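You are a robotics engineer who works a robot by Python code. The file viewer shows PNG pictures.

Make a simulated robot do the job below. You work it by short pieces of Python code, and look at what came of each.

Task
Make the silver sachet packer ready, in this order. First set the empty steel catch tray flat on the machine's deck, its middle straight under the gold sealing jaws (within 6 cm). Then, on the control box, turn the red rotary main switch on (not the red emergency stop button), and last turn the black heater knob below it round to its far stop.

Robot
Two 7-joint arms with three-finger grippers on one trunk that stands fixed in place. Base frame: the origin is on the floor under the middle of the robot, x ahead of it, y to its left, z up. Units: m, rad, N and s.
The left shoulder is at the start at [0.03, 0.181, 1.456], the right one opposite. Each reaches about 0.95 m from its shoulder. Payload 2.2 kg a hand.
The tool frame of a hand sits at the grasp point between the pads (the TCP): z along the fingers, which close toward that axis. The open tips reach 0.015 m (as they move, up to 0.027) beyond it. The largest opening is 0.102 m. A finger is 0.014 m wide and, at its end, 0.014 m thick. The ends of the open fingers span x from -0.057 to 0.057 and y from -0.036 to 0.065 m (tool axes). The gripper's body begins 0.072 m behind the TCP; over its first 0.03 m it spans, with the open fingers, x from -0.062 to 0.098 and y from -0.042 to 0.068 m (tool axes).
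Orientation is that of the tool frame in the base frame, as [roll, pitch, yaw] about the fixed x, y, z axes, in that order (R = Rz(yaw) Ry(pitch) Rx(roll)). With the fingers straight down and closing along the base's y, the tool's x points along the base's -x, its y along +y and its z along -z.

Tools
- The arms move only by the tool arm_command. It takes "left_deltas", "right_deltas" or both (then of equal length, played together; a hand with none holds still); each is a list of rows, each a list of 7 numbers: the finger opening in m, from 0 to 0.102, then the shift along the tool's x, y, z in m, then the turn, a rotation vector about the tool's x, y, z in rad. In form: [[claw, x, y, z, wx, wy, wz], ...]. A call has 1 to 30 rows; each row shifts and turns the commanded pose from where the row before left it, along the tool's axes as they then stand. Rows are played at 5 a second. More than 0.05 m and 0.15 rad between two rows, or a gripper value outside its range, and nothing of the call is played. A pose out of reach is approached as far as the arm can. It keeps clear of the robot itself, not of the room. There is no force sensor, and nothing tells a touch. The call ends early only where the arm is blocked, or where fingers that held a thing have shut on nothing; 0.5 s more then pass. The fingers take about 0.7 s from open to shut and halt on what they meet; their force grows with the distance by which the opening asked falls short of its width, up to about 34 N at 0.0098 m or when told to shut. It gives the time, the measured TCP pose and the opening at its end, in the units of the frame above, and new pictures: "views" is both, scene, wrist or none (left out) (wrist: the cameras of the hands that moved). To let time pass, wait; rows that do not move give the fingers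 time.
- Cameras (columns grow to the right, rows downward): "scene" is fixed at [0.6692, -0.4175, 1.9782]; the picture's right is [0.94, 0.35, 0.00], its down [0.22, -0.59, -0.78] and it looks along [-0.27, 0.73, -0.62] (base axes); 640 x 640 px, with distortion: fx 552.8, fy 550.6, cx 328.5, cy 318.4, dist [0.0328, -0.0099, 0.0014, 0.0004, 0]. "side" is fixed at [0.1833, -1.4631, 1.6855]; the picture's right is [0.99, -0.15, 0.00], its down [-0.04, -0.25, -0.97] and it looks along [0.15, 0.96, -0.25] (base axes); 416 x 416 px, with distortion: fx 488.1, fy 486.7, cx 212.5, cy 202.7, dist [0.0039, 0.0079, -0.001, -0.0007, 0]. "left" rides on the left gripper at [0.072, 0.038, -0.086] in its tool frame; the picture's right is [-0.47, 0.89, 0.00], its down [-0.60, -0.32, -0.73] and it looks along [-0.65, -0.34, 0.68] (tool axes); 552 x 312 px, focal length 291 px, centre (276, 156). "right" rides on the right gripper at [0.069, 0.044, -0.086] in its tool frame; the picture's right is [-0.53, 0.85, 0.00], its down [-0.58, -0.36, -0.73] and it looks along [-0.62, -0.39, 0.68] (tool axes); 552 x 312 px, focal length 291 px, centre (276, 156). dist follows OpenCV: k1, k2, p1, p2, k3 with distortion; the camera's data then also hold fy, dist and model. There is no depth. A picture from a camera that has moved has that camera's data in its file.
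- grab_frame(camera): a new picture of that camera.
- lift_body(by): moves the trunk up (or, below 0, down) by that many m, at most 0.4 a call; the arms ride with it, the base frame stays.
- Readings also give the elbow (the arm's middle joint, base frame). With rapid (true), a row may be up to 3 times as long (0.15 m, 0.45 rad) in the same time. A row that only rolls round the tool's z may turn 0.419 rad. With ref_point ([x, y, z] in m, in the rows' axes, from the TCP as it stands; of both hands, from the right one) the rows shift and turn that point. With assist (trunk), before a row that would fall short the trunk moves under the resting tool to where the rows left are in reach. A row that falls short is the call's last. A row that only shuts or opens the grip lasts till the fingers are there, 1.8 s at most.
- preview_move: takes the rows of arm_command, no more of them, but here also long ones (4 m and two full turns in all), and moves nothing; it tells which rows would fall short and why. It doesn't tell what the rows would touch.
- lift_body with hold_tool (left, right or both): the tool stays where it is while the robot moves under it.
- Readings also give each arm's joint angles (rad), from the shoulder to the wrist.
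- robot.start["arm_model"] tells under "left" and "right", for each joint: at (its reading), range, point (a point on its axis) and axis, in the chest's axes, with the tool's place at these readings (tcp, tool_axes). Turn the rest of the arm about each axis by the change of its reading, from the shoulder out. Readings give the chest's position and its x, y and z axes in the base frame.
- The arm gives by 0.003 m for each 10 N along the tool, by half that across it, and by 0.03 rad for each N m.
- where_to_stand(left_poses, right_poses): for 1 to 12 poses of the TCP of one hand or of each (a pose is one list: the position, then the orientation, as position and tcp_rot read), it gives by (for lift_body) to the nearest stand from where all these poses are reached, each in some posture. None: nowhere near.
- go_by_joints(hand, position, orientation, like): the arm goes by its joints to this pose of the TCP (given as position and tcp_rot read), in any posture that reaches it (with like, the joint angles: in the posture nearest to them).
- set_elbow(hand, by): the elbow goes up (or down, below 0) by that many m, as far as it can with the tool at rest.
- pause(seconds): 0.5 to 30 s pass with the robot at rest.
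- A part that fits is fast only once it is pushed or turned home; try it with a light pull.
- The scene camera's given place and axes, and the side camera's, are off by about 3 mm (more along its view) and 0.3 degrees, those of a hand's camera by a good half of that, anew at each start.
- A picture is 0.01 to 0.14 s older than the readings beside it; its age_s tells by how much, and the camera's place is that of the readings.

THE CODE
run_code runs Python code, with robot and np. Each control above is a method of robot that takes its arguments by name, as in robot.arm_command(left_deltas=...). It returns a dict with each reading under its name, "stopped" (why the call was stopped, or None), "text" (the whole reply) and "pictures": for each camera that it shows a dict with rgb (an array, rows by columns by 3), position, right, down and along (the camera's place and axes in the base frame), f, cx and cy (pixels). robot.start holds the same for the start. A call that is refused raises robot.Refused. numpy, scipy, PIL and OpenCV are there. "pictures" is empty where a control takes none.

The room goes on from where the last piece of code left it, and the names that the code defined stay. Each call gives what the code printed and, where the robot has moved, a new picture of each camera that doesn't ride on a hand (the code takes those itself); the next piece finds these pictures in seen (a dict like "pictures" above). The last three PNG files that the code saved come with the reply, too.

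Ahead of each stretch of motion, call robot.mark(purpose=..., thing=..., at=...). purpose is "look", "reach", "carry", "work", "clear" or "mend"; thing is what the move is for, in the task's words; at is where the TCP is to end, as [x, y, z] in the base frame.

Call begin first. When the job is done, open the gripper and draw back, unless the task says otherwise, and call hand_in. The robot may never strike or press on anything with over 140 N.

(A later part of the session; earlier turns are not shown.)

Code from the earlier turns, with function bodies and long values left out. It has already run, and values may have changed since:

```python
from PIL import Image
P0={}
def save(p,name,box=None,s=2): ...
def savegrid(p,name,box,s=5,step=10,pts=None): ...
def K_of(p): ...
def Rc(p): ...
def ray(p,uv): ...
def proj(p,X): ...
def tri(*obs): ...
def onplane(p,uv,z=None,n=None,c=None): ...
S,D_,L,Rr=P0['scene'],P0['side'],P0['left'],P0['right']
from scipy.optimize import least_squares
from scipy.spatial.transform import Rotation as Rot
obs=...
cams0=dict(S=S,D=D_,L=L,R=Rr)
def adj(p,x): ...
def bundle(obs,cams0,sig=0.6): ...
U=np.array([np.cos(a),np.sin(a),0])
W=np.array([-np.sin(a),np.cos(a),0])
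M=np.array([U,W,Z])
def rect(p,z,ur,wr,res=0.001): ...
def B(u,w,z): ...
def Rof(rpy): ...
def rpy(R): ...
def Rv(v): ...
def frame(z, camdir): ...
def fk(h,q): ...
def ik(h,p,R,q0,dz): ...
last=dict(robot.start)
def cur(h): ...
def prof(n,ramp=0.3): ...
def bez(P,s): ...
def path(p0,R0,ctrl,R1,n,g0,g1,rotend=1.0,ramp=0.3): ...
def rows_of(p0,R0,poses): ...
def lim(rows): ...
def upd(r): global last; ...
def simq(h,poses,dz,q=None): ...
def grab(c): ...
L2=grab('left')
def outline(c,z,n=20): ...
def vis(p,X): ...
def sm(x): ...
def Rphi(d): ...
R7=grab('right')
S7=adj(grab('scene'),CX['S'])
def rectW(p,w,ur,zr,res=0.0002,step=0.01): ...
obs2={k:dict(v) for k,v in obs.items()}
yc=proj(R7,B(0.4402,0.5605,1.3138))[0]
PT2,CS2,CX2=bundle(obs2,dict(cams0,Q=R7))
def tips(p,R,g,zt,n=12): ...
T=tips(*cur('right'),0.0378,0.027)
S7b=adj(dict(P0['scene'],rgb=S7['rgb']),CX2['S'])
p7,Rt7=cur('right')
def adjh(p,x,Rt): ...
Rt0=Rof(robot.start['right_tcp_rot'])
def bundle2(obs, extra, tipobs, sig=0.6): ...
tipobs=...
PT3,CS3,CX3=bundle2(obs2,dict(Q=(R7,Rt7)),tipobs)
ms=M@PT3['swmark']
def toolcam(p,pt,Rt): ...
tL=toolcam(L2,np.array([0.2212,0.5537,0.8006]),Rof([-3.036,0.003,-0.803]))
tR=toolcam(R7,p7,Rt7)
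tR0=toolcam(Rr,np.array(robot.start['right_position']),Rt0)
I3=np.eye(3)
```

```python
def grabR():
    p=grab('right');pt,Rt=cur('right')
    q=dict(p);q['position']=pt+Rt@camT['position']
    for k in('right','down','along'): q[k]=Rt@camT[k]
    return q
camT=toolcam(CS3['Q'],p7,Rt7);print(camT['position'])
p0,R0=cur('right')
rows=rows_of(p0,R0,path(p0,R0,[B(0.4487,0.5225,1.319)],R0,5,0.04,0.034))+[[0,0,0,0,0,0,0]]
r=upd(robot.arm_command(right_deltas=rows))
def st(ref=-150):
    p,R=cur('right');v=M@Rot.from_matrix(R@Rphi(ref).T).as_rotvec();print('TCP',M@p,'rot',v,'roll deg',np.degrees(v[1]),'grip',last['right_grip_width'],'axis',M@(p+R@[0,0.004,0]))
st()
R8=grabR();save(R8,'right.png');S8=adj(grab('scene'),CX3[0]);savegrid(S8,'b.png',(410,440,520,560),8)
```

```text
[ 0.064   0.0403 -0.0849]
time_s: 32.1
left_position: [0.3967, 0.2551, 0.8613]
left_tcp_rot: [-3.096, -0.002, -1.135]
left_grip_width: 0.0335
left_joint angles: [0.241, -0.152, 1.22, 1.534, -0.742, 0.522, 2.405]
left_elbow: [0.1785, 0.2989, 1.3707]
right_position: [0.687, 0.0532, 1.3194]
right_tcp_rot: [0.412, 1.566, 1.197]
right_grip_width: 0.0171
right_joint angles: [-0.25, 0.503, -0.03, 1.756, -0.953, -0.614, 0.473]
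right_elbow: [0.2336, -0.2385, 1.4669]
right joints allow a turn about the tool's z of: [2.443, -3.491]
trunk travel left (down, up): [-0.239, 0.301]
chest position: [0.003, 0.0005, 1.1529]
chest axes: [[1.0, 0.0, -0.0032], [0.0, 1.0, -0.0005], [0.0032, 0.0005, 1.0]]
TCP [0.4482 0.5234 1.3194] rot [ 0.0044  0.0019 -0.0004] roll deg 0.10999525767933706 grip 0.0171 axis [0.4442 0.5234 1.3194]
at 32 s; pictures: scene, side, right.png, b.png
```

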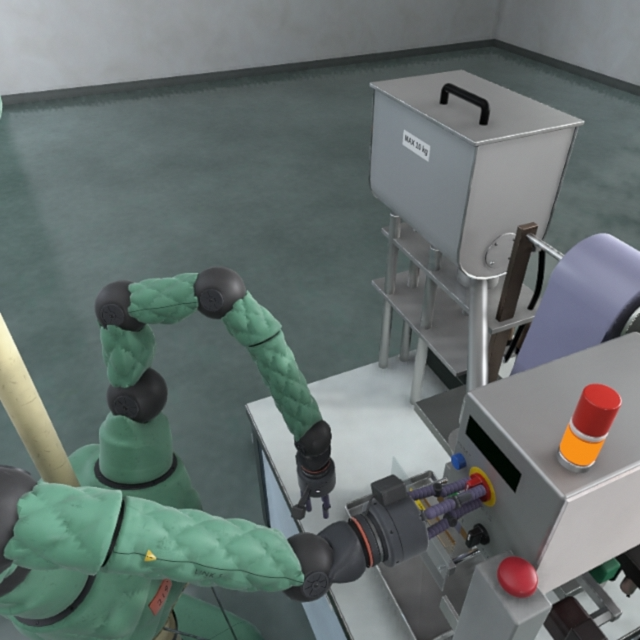

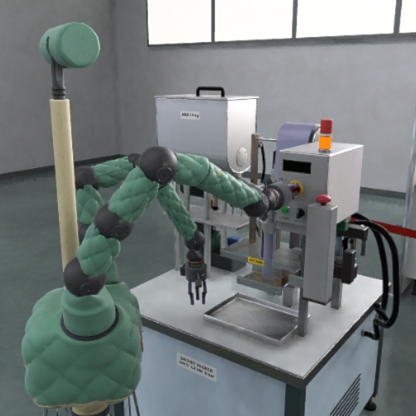

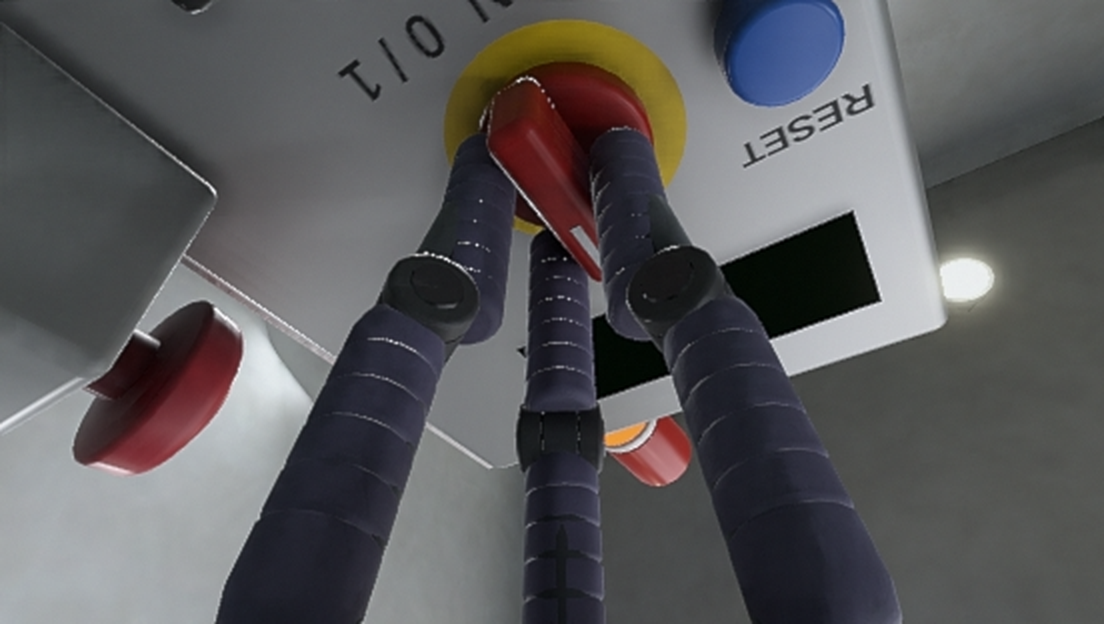

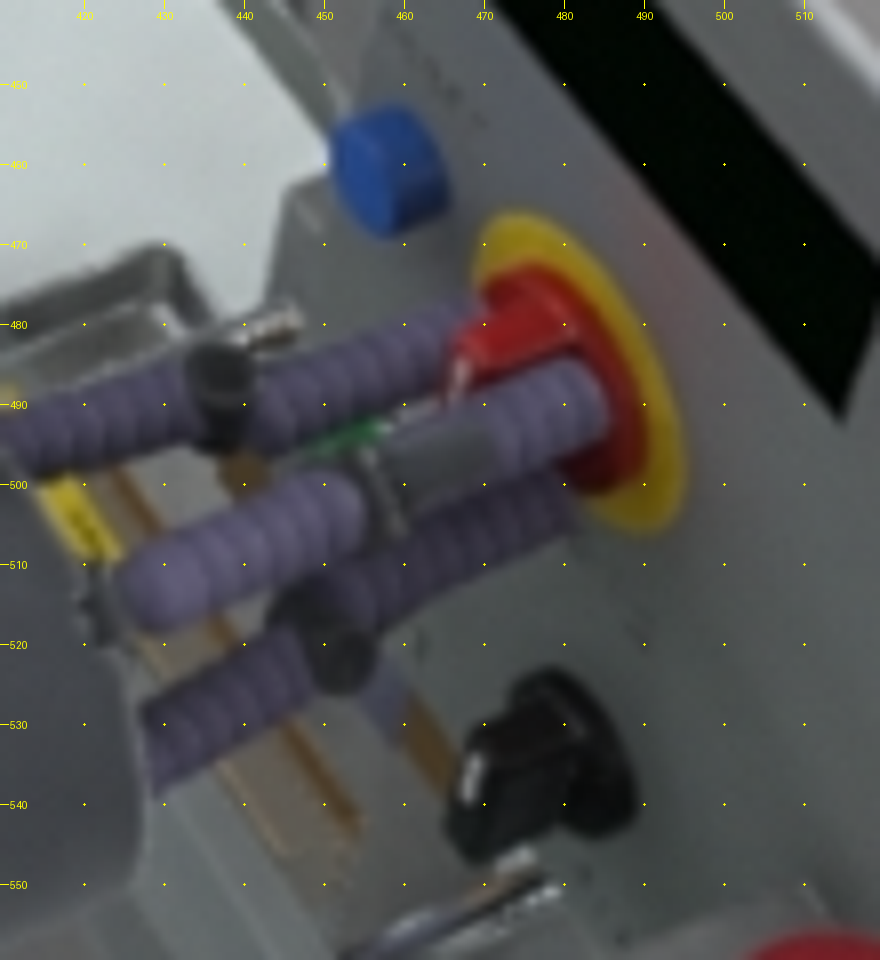

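```python
robot.mark(purpose='work',thing='red rotary main switch',at=[float(v) for v in B(0.4446,0.523,1.315)])
def turn(angs,g=0,off=0.004):
    r=robot.arm_command(right_deltas=[[g,0,0,0,0,0,float(a)] for a in angs],ref_point=[0,off,0])
    last.update(r);print('stopped',r['stopped'],r['right_joint angles'],r['time_s']);return r
turn([0.05,0.06,0.04]);st()
R9=grabR();save(R9,'right.png')
rectW(R9,0.532,(0.40,0.49),(1.28,1.36),0.00015).save('c.png')
```

```text
stopped None [-0.25, 0.504, -0.033, 1.758, -0.955, -0.614, 0.62] 33.2
TCP [0.4483 0.5238 1.3191] rot [ 0.0029  0.1478 -0.0014] roll deg 8.466497251955646 grip 0.0171 axis [0.4443 0.5238 1.3197]
at 33 s; pictures: scene, side, right.png, c.png
```

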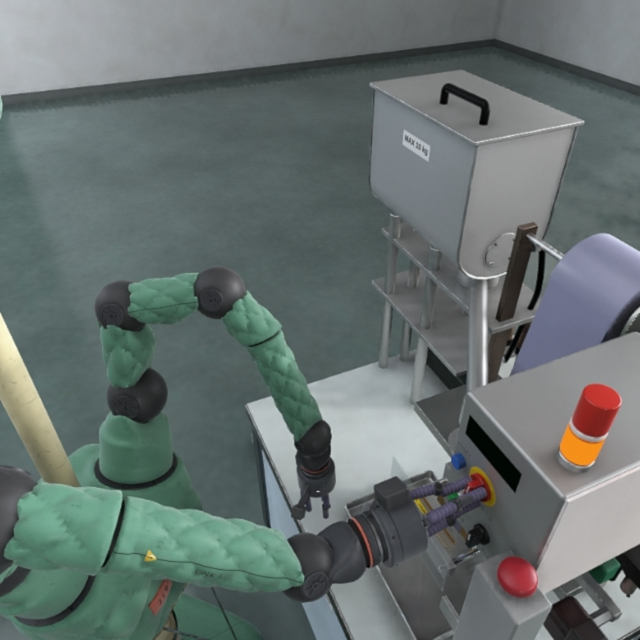

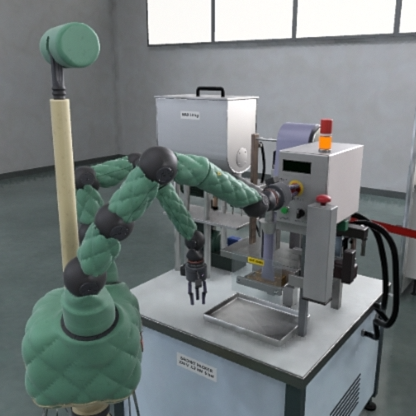

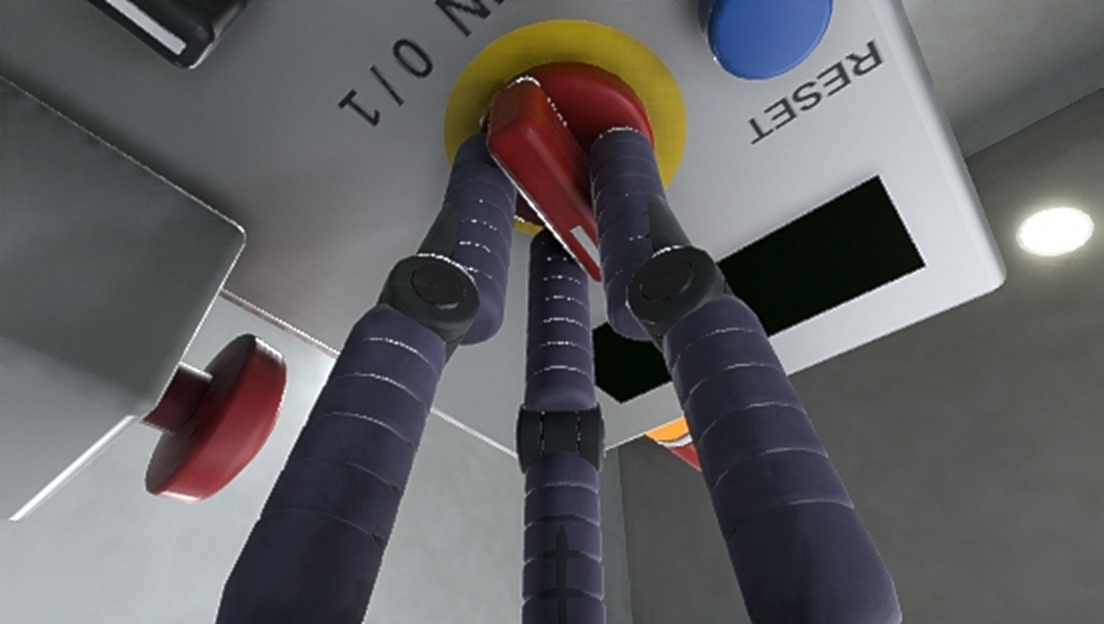

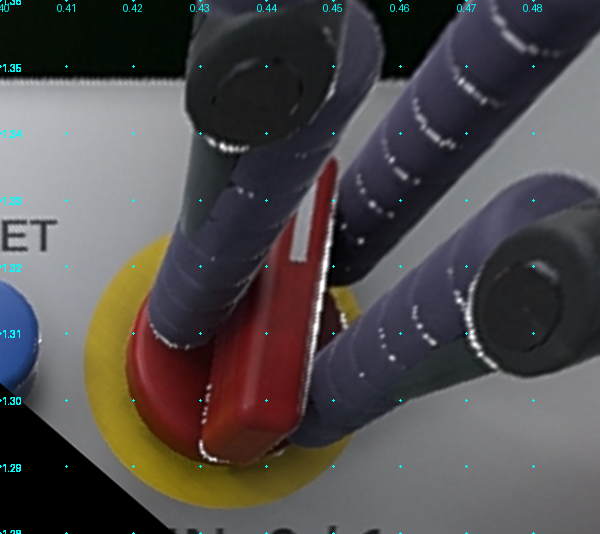

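```python
def roll(ref): return (M@Rot.from_matrix(cur('right')[1]@Rphi(ref).T).as_rotvec())[1]
r=turn([0.08,0.14,0.145,0.145,0.145,0.145,0.09,0.05]);st()
R10=grabR()
if r['stopped'] is None and abs(roll(-150)-1.09)<0.012 and last['right_grip_width']<0.0178:
    r=turn([0.08,0.14,0.14,0.08,0.04]);st()
R11=grabR();save(R11,'right.png')
rectW(R11,0.559,(0.37,0.53),(1.19,1.38),0.0002).save('c.png')
D11=grab('side');save(D11,'a.png',(255,105,375,240),7)
```

```text
stopped None [-0.25, 0.515, -0.051, 1.777, -0.946, -0.613, 1.553] 35.2
TCP [0.4466 0.5231 1.3154] rot [-0.0016  1.0918 -0.0013] roll deg 62.55525547943871 grip 0.0171 axis [0.4448 0.5231 1.3189]
stopped None [-0.251, 0.518, -0.058, 1.785, -0.932, -0.618, 2.018] 36.6
TCP [0.4455 0.5227 1.3136] rot [ 0.0008  1.5708 -0.0042] roll deg 90.000078530982 grip 0.0171 axis [0.4455 0.5227 1.3176]
at 37 s; pictures: scene, side, right.png, c.png, a.png
```

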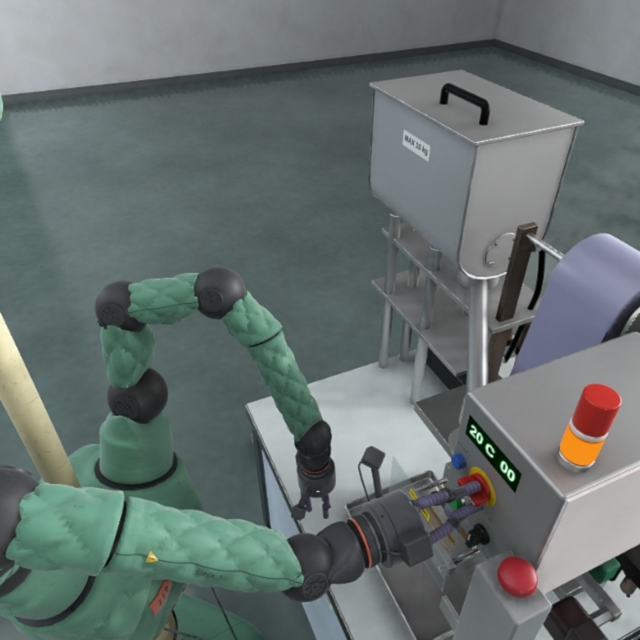

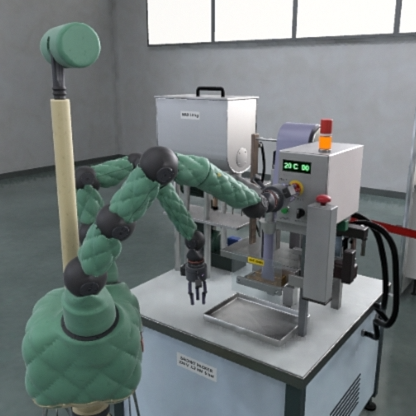

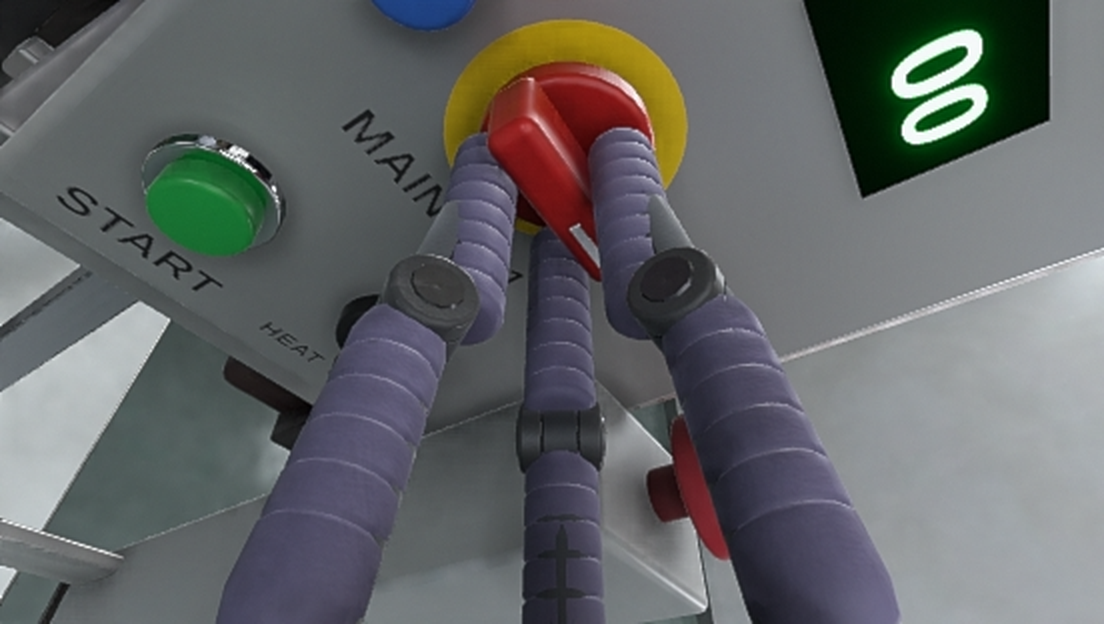

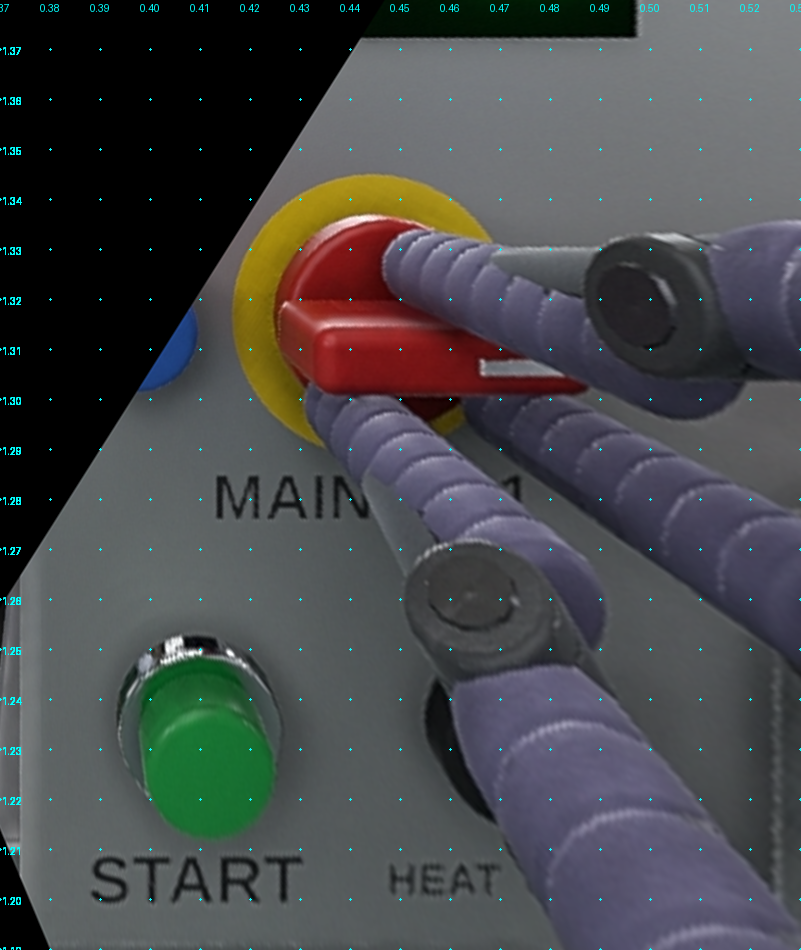

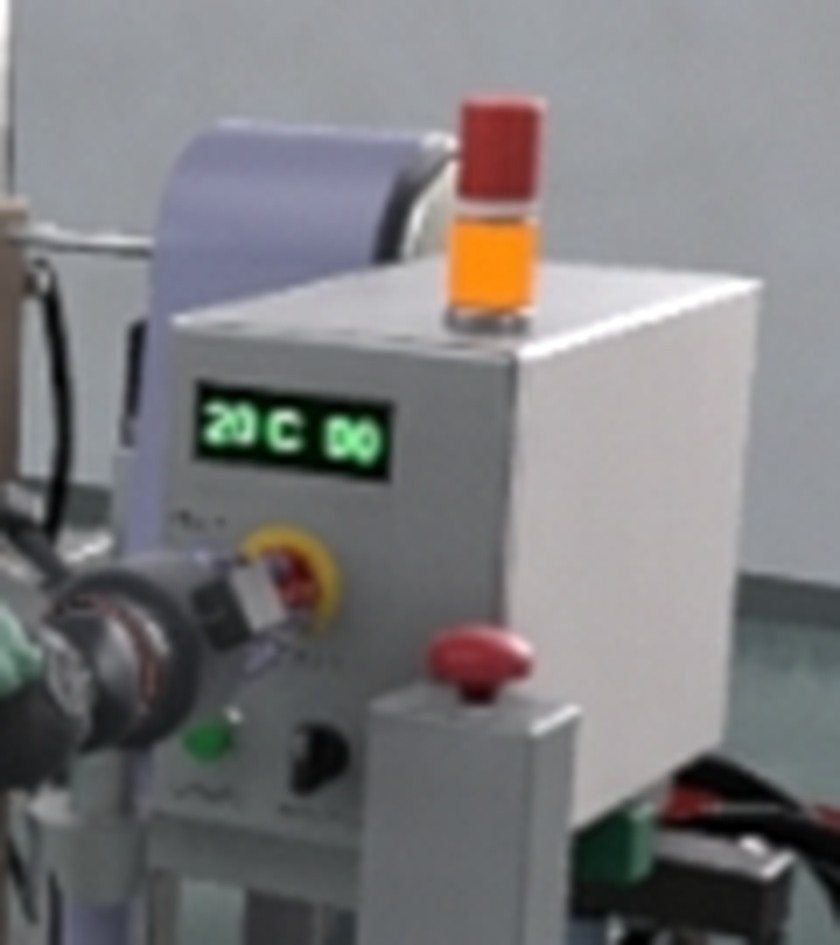

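```python
savegrid(R10,'right.png',(0,0,552,312),2.5,20)
rectW(R10,0.559,(0.37,0.53),(1.18,1.36),0.0002).save('a.png')
rectW(R10,0.532,(0.43,0.52),(1.20,1.28),0.0001).save('c.png')
```

```text
at 37 s; pictures: right.png, a.png, c.png
```

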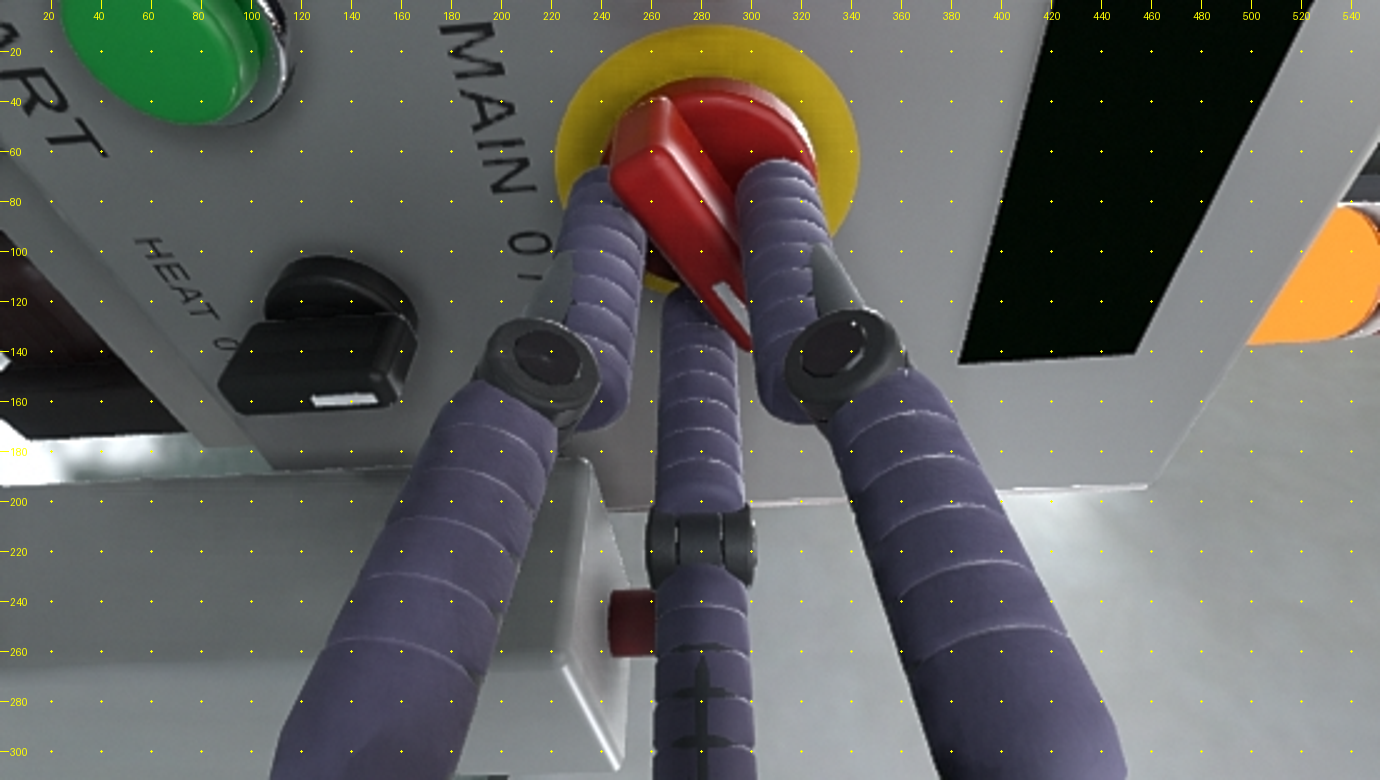

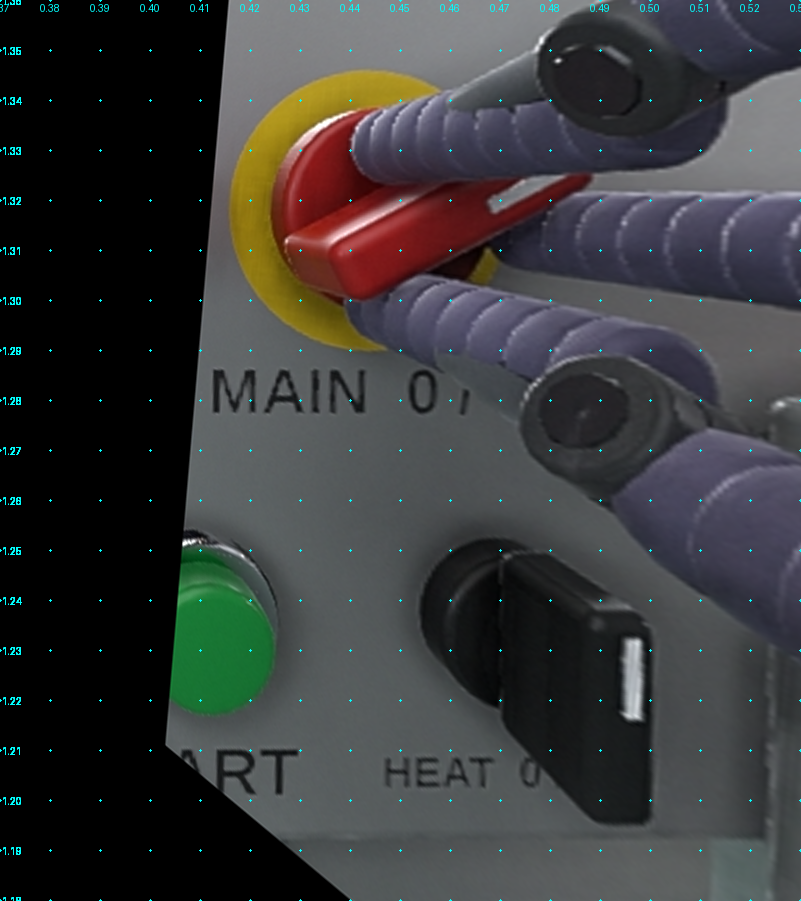

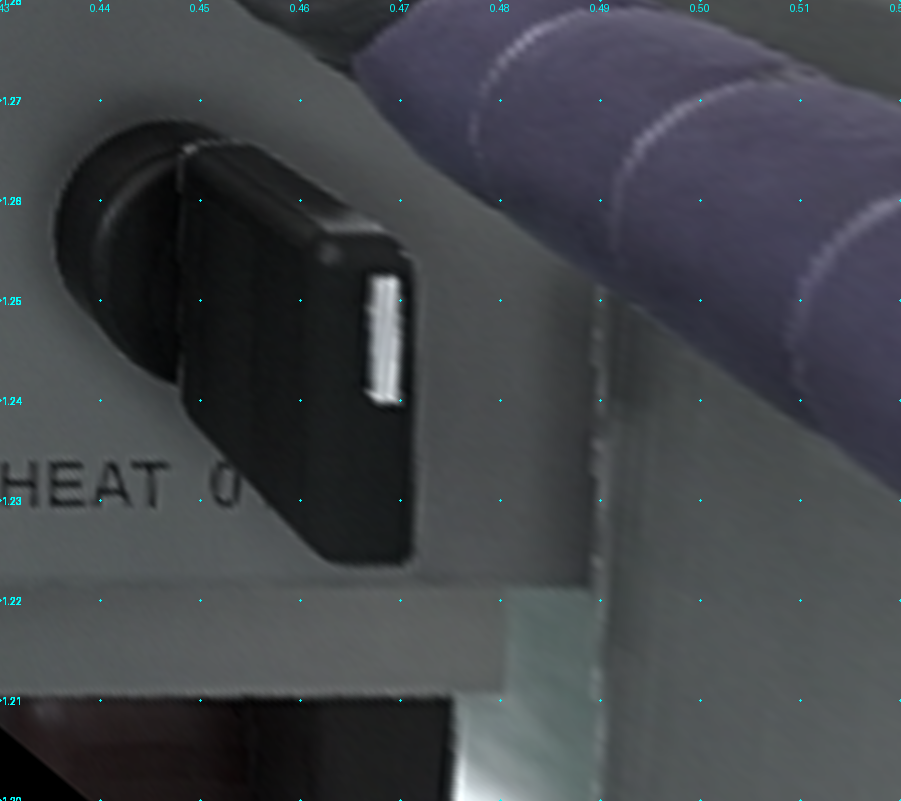

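```python
turn([0.03]);st()
R12=grabR()
def pair(a,b,name,box=(225,20,345,160),s=5):
    A=Image.fromarray(a['rgb']).crop(box);Bb=Image.fromarray(b['rgb']).crop(box)
    im=Image.new('RGB',(A.width*2,A.height));im.paste(A,(0,0));im.paste(Bb,(A.width,0));im.resize((im.width*s,im.height*s),Image.BICUBIC).save(name)
pair(R11,R12,'a.png')
def camat(pt,Rt):
    q=dict(R7);q['position']=pt+Rt@camT['position']
    for k in('right','down','along'): q[k]=Rt@camT[k]
    return q
lab=np.array([B(0.478,0.559,1.205),B(0.491,0.559,1.205)])
for m,ph in [((0.447,0.49,1.308),-70),((0.45,0.488,1.30),-90),((0.452,0.488,1.295),-105),((0.455,0.488,1.285),-120)]:
    cq=camat(B(*m),Rphi(ph));uv=proj(cq,lab);print(m,ph,uv.ravel(),[M@onplane(cq,x,n=W,c=0.532) for x in uv])
```

```text
stopped None [-0.25, 0.518, -0.058, 1.785, -0.937, -0.62, 2.03] 37.2
TCP [0.4455 0.5227 1.3136] rot [-0.0008  1.5788  0.0005] roll deg 90.45835583650556 grip 0.0171 axis [0.4455 0.5227 1.3176]
(0.447, 0.49, 1.308) -70 [161.2975 135.3505 172.4849 147.0705] [array([0.4603, 0.532 , 1.2281]), array([0.471 , 0.532 , 1.2281])]
(0.45, 0.488, 1.3) -90 [129.6303  91.7615 137.5917 108.1221] [array([0.46 , 0.532, 1.222]), array([0.4708, 0.532 , 1.222 ])]
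(0.452, 0.488, 1.295) -105 [113.1284  53.0368 117.0569  72.8332] [array([0.4607, 0.532 , 1.2177]), array([0.4715, 0.532 , 1.2177])]
(0.455, 0.488, 1.285) -120 [118.4784  12.0467 115.8081  34.1732] [array([0.4624, 0.532 , 1.2128]), array([0.4732, 0.532 , 1.2128])]
at 37 s; pictures: scene, side, a.png
```

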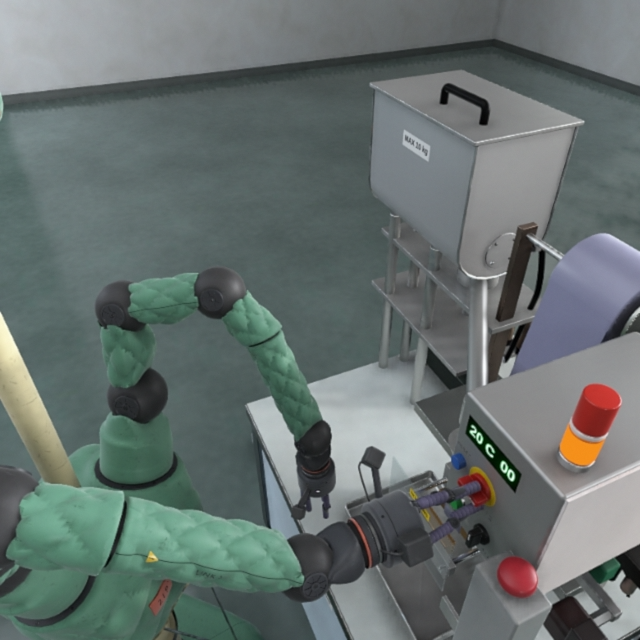

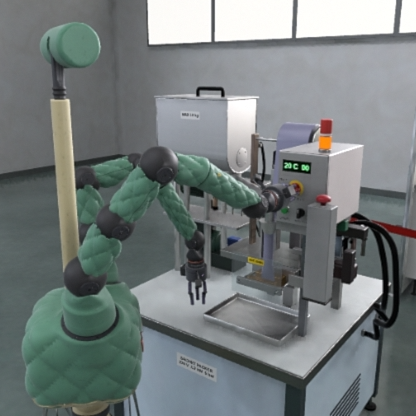

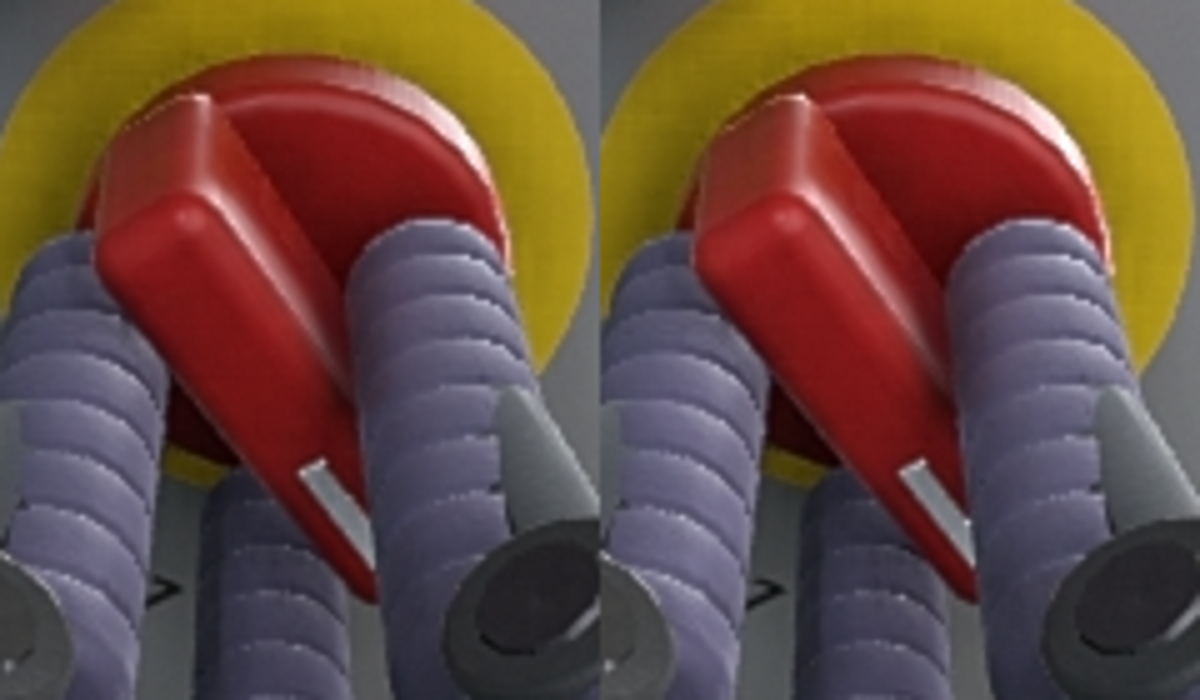

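```python
p0,R0=cur('right');m0=M@p0
end=B(0.452,0.488,1.295)
s=prof(10,0.3)
pp=bez([p0,B(m0[0],0.492,m0[2]),B(m0[0],0.487,m0[2]),end],s)
ps=[(p,Rphi(-60-45*sm((i+1-3.5)/6.5)*0.5-45*np.clip((i+1-4)/6,0,1)*0.5),0.032) for i,p in enumerate(pp)]
for p,R,g in ps: print(M@p,np.degrees((M@Rot.from_matrix(R@Rphi(-60).T).as_rotvec())[1]))
rows=[[0.032,0,0,0,0,0,0]]+rows_of(p0,Rphi(-60+1.7),ps);print(lim(rows))
robot.mark(purpose='clear',thing='red rotary main switch',at=[float(v) for v in end])
if lim(rows)[1]>0.149:
    ps=[(p,Rphi(-60-45*np.clip((i+1-4)/6,0,1)),0.032) for i,p in enumerate(pp)]
    rows=[[0.032,0,0,0,0,0,0]]+rows_of(p0,Rphi(-60+1.7),ps);print(lim(rows))
r=upd(robot.arm_command(right_deltas=rows));st(-105)
R13=grabR();savegrid(R13,'right.png',(0,0,552,312),2.5,20)
rectW(R13,0.559,(0.40,0.53),(1.18,1.36),0.0002).save('a.png')
rectW(R13,0.532,(0.41,0.50),(1.21,1.34),0.000125).save('c.png')
```

```text
[0.4455 0.5211 1.3136] 0.0
[0.4455 0.5167 1.3136] 0.0
[0.4455 0.5107 1.3135] 0.0
[0.4456 0.5045 1.3133] -0.37892580791989294
[0.4458 0.4983 1.3127] -6.791647701411031
[0.4465 0.4925 1.3108] -14.924897587619487
[0.4481 0.4888 1.3062] -23.79551661356396
[0.45   0.4879 1.3007] -32.42034592626308
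[0.4515 0.4879 1.2965] -39.816226672735574
[0.452 0.488 1.295] -45.00000000000001
(np.float64(0.006203181747255124), np.float64(0.15482150869278344))
(np.float64(0.006203181747255124), np.float64(0.13089969389957481))
time_s: 40.3
left_position: [0.3965, 0.2551, 0.8614]
left_tcp_rot: [-3.094, -0.002, -1.134]
left_grip_width: 0.0335
left_joint angles: [0.241, -0.152, 1.22, 1.532, -0.742, 0.522, 2.405]
left_elbow: [0.1765, 0.2969, 1.3702]
right_position: [0.6615, 0.0255, 1.2949]
right_tcp_rot: [1.563, 0.785, 2.355]
right_grip_width: 0.0295
right_joint angles: [-0.19, 0.435, 0.014, 1.855, -0.953, -0.695, 1.208]
right_elbow: [0.2196, -0.2561, 1.4723]
right joints allow a turn about the tool's z of: [1.745, -4.189]
trunk travel left (down, up): [-0.239, 0.301]
chest position: [0.0031, -0.001, 1.1537]
chest axes: [[1.0, 0.0, -0.0028], [0.0, 1.0, -0.0005], [0.0028, 0.0005, 1.0]]
TCP [0.4497 0.4858 1.2949] rot [0.0055 0.0004 0.0043] roll deg 0.022624266842077956 grip 0.0295 axis [0.4469 0.4858 1.2977]
at 40 s; pictures: scene, side, right.png, a.png, c.png
```

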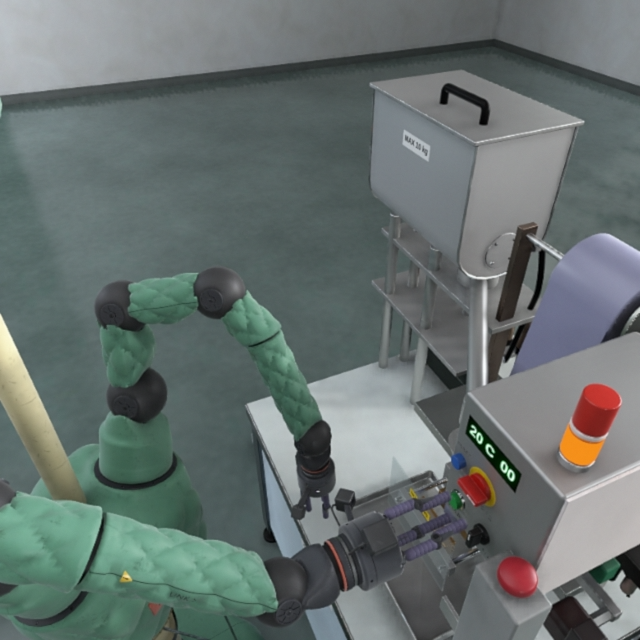

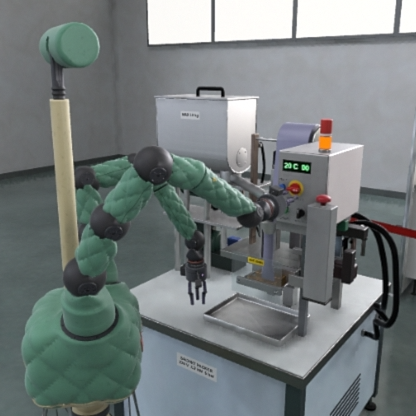

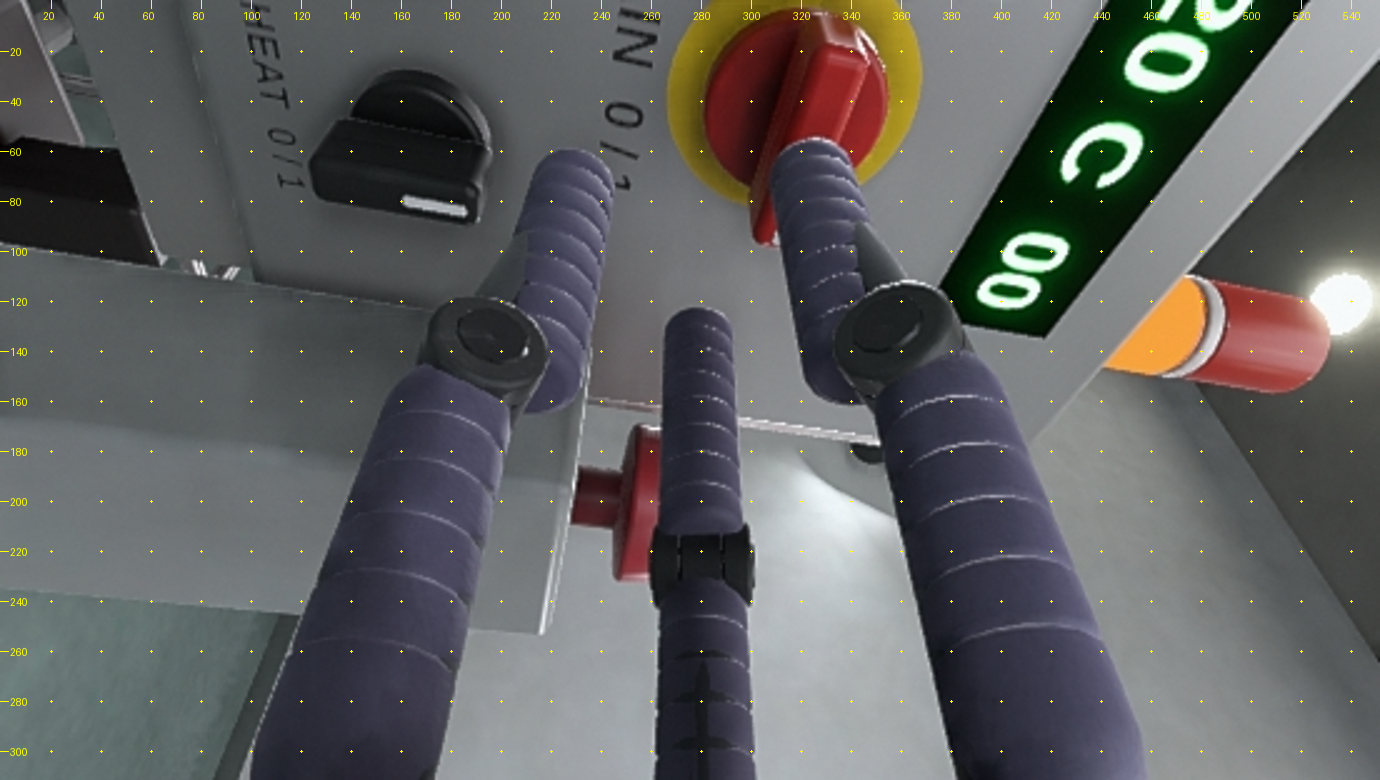

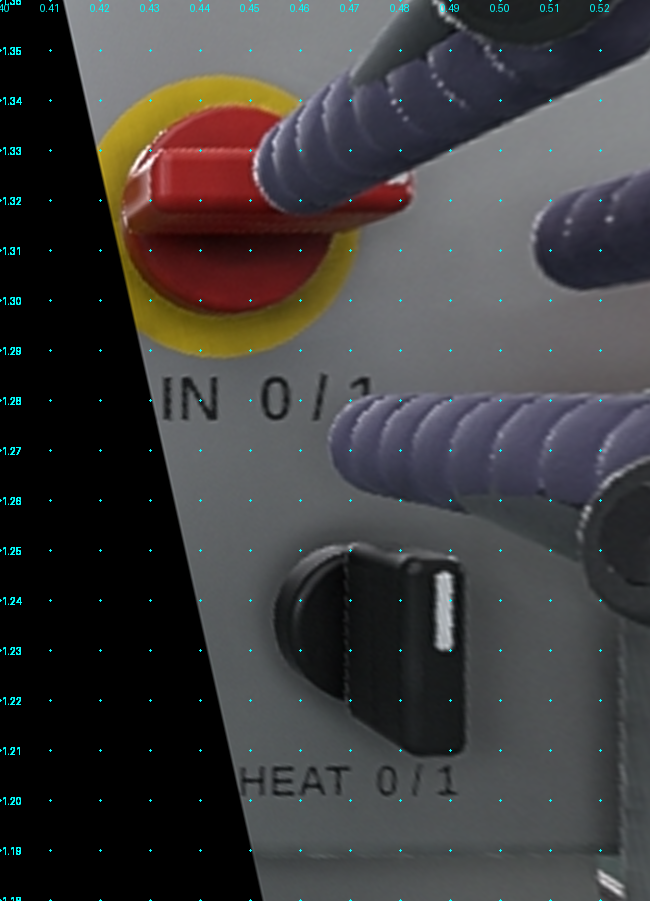

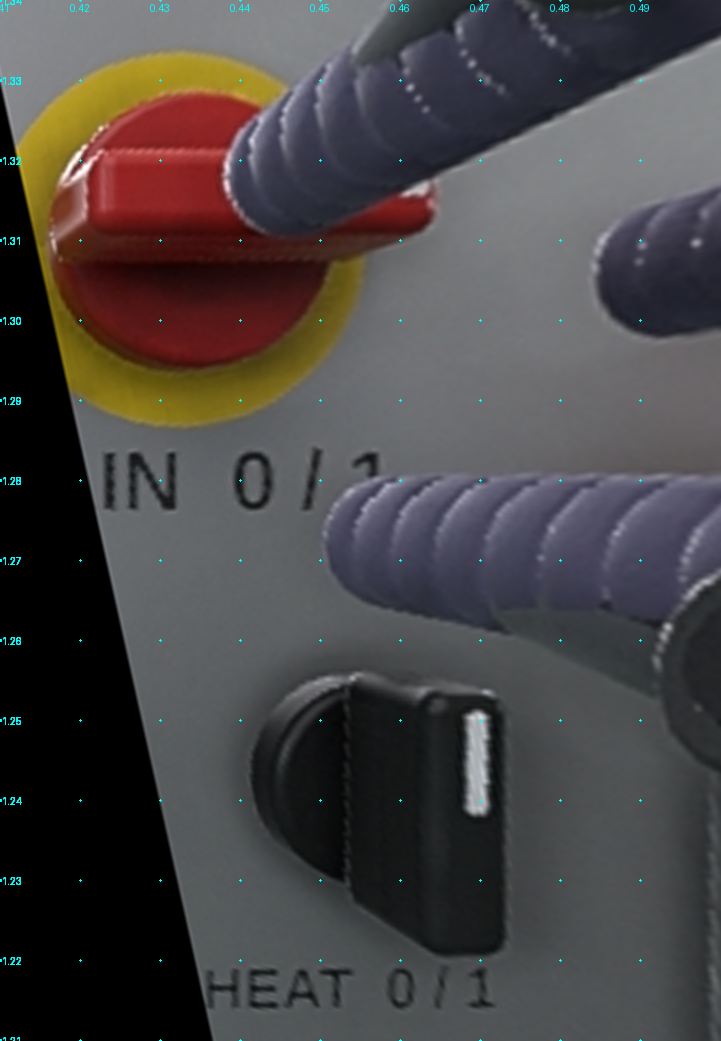

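```python
p0,R0=cur('right');m0=M@p0
m1=m0+[0.0229,0.0352,-0.0578]
n=16;ps=[]
for i in range(1,n+1):
    a=sm(i/11);b=sm((i-8)/8)
    ps.append((B(m0[0]+(m1[0]-m0[0])*a,m0[1]+(m1[1]-m0[1])*b,m0[2]+(m1[2]-m0[2])*a),Rphi(-105-45*a),0.032))
rows=rows_of(p0,Rphi(-105),ps)+[[0.0135,0,0,0,0,0,0]];print(lim(rows))
pv=robot.preview_move(right_deltas=rows+[[0.0135,0,0,0,0,0,2.0]])['text'];print(pv)
if 'every row' in pv:
    robot.mark(purpose='reach',thing='black heater knob',at=[float(v) for v in B(*m1)])
    r=upd(robot.arm_command(right_deltas=rows));st()
    R14=grabR();save(R14,'right.png');S14=adj(grab('scene'),CX3[0]);savegrid(S14,'b.png',(400,470,520,590),8)
    rectW(R14,0.532,(0.43,0.52),(1.20,1.28),0.0001).save('c.png')
```

```text
(np.float64(0.008454526968762944), np.float64(0.10680470892181673))
every row is in reach
time_s: 44.6
left_position: [0.3962, 0.2552, 0.8615]
left_tcp_rot: [-3.094, -0.002, -1.134]
left_grip_width: 0.0335
left_joint angles: [0.241, -0.152, 1.22, 1.534, -0.742, 0.522, 2.405]
left_elbow: [0.1787, 0.2971, 1.3707]
right_position: [0.7043, 0.0357, 1.2404]
right_tcp_rot: [0.236, 1.569, 1.026]
right_grip_width: 0.0172
right_joint angles: [-0.155, 0.569, 0.091, 1.7, -0.944, -0.747, 0.375]
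right_elbow: [0.2725, -0.2437, 1.4338]
right joints allow a turn about the tool's z of: [2.618, -3.316]
trunk travel left (down, up): [-0.239, 0.301]
chest position: [0.0029, -0.0008, 1.1537]
chest axes: [[1.0, 0.0001, -0.0026], [-0.0001, 1.0, -0.0006], [0.0026, 0.0006, 1.0]]
TCP [0.4728 0.5233 1.2404] rot [0.0017 0.0004 0.0046] roll deg 0.024294942021914134 grip 0.0172 axis [0.4688 0.5232 1.2404]
at 45 s; pictures: scene, side, right.png, b.png, c.png
```

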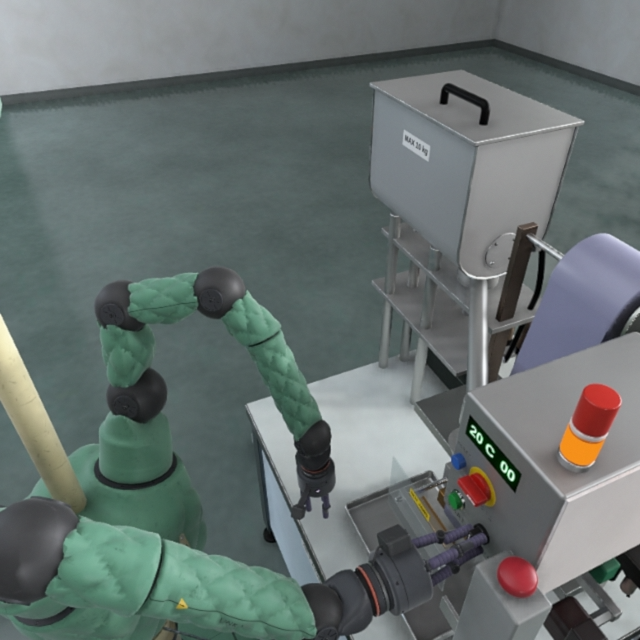

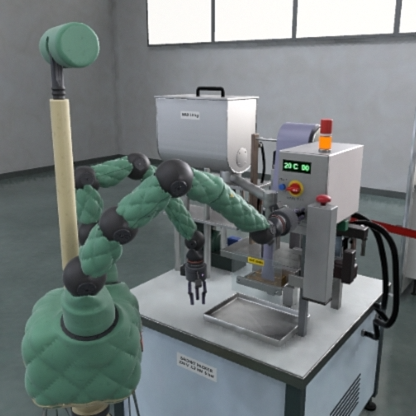

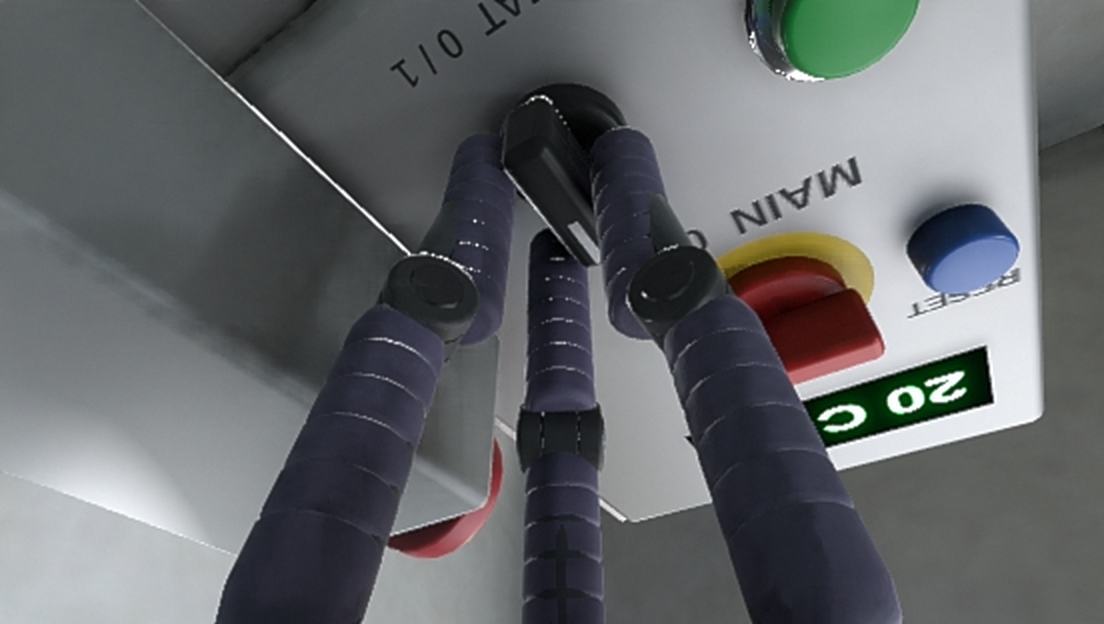

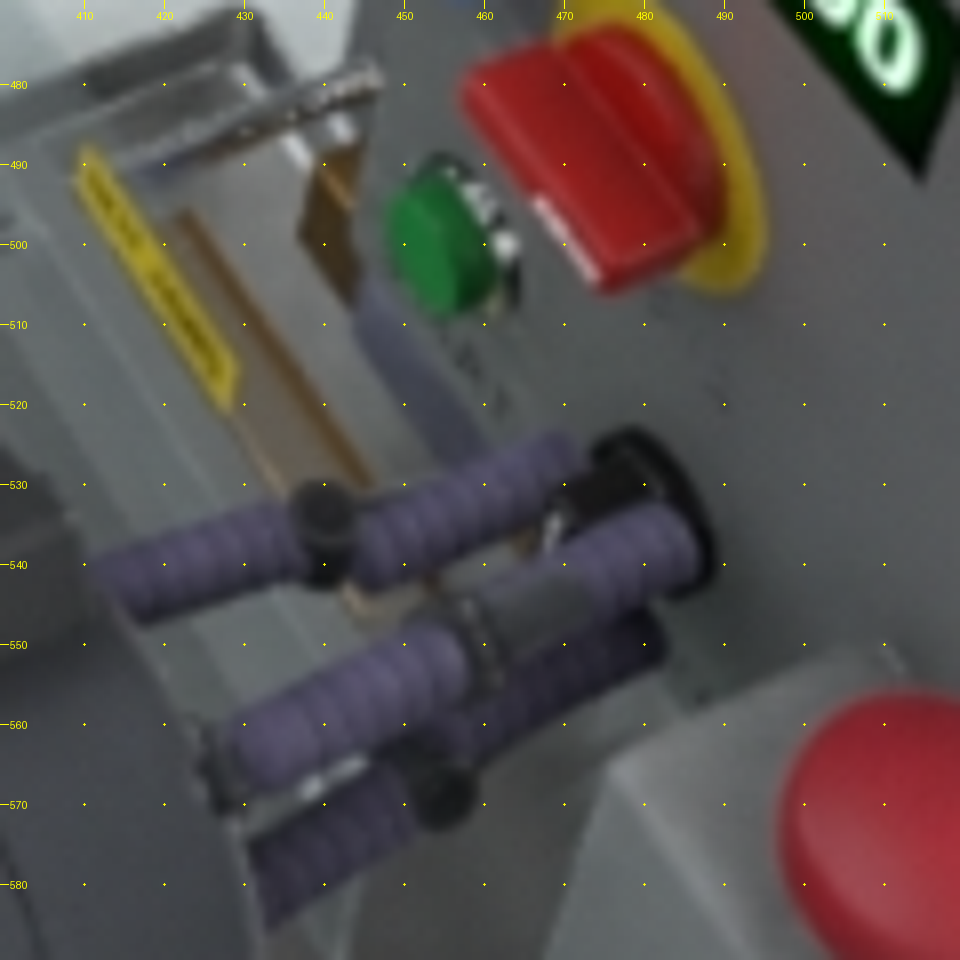

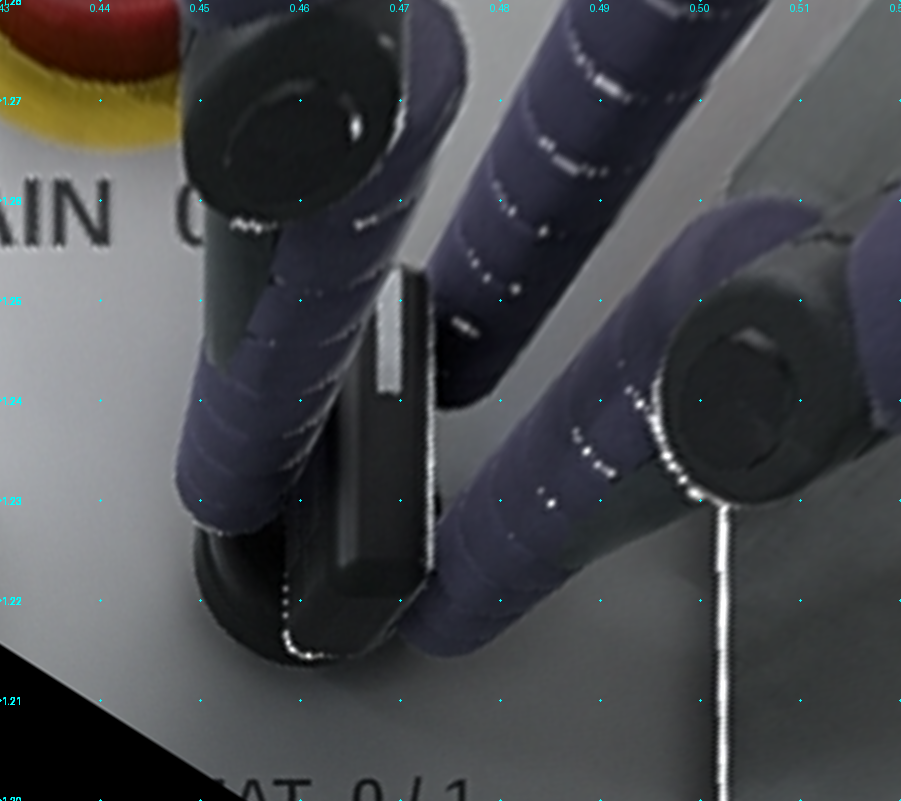

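```python
robot.mark(purpose='work',thing='black heater knob',at=[float(v) for v in B(0.47,0.523,1.2354)])
kcmd=0.0
def disp(p): return np.array(rectW(p,0.559,(0.395,0.494),(1.377,1.41),0.0005,1.0)).astype(float)[...,1]
d0=disp(S14)
def kturn(angs):
    global kcmd,Sx
    r=robot.arm_command(right_deltas=[[0.0135,0,0,0,0,0,float(a)] for a in angs],ref_point=[0.001,0.004,0]);last.update(r)
    kcmd+=sum(angs);Sx=adj(grab('scene'),CX3[0]);ch=(np.abs(disp(Sx)-d0)>80).mean()
    lag=kcmd-roll(-150)
    print('cmd',round(kcmd,3),'lag',round(lag,4),'disp change',round(ch,3),r['stopped']);st()
    return r['stopped'] is None and abs(lag)<0.009 and last['right_grip_width']<0.0178 and ch<0.02
for seg in ([0.04,0.04],[0.07,0.13,0.145,0.145,0.145,0.095],[0.08,0.11,0.07]):
    if not kturn(seg): break
R15=grabR();save(R15,'right.png');pair(R14,R15,'a.png')
```

```text
cmd 0.08 lag 0.0083 disp change 0.0 None
TCP [0.4731 0.5233 1.24  ] rot [0.0032 0.0717 0.0056] roll deg 4.109651364181881 grip 0.0167 axis [0.4691 0.5232 1.2403]
cmd 0.81 lag 0.0012 disp change 0.032 None
TCP [0.4732 0.5226 1.2367] rot [-0.      0.8088  0.0015] roll deg 46.34062074367663 grip 0.0167 axis [0.4704 0.5225 1.2396]
at 47 s; pictures: scene, side, right.png, a.png
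```

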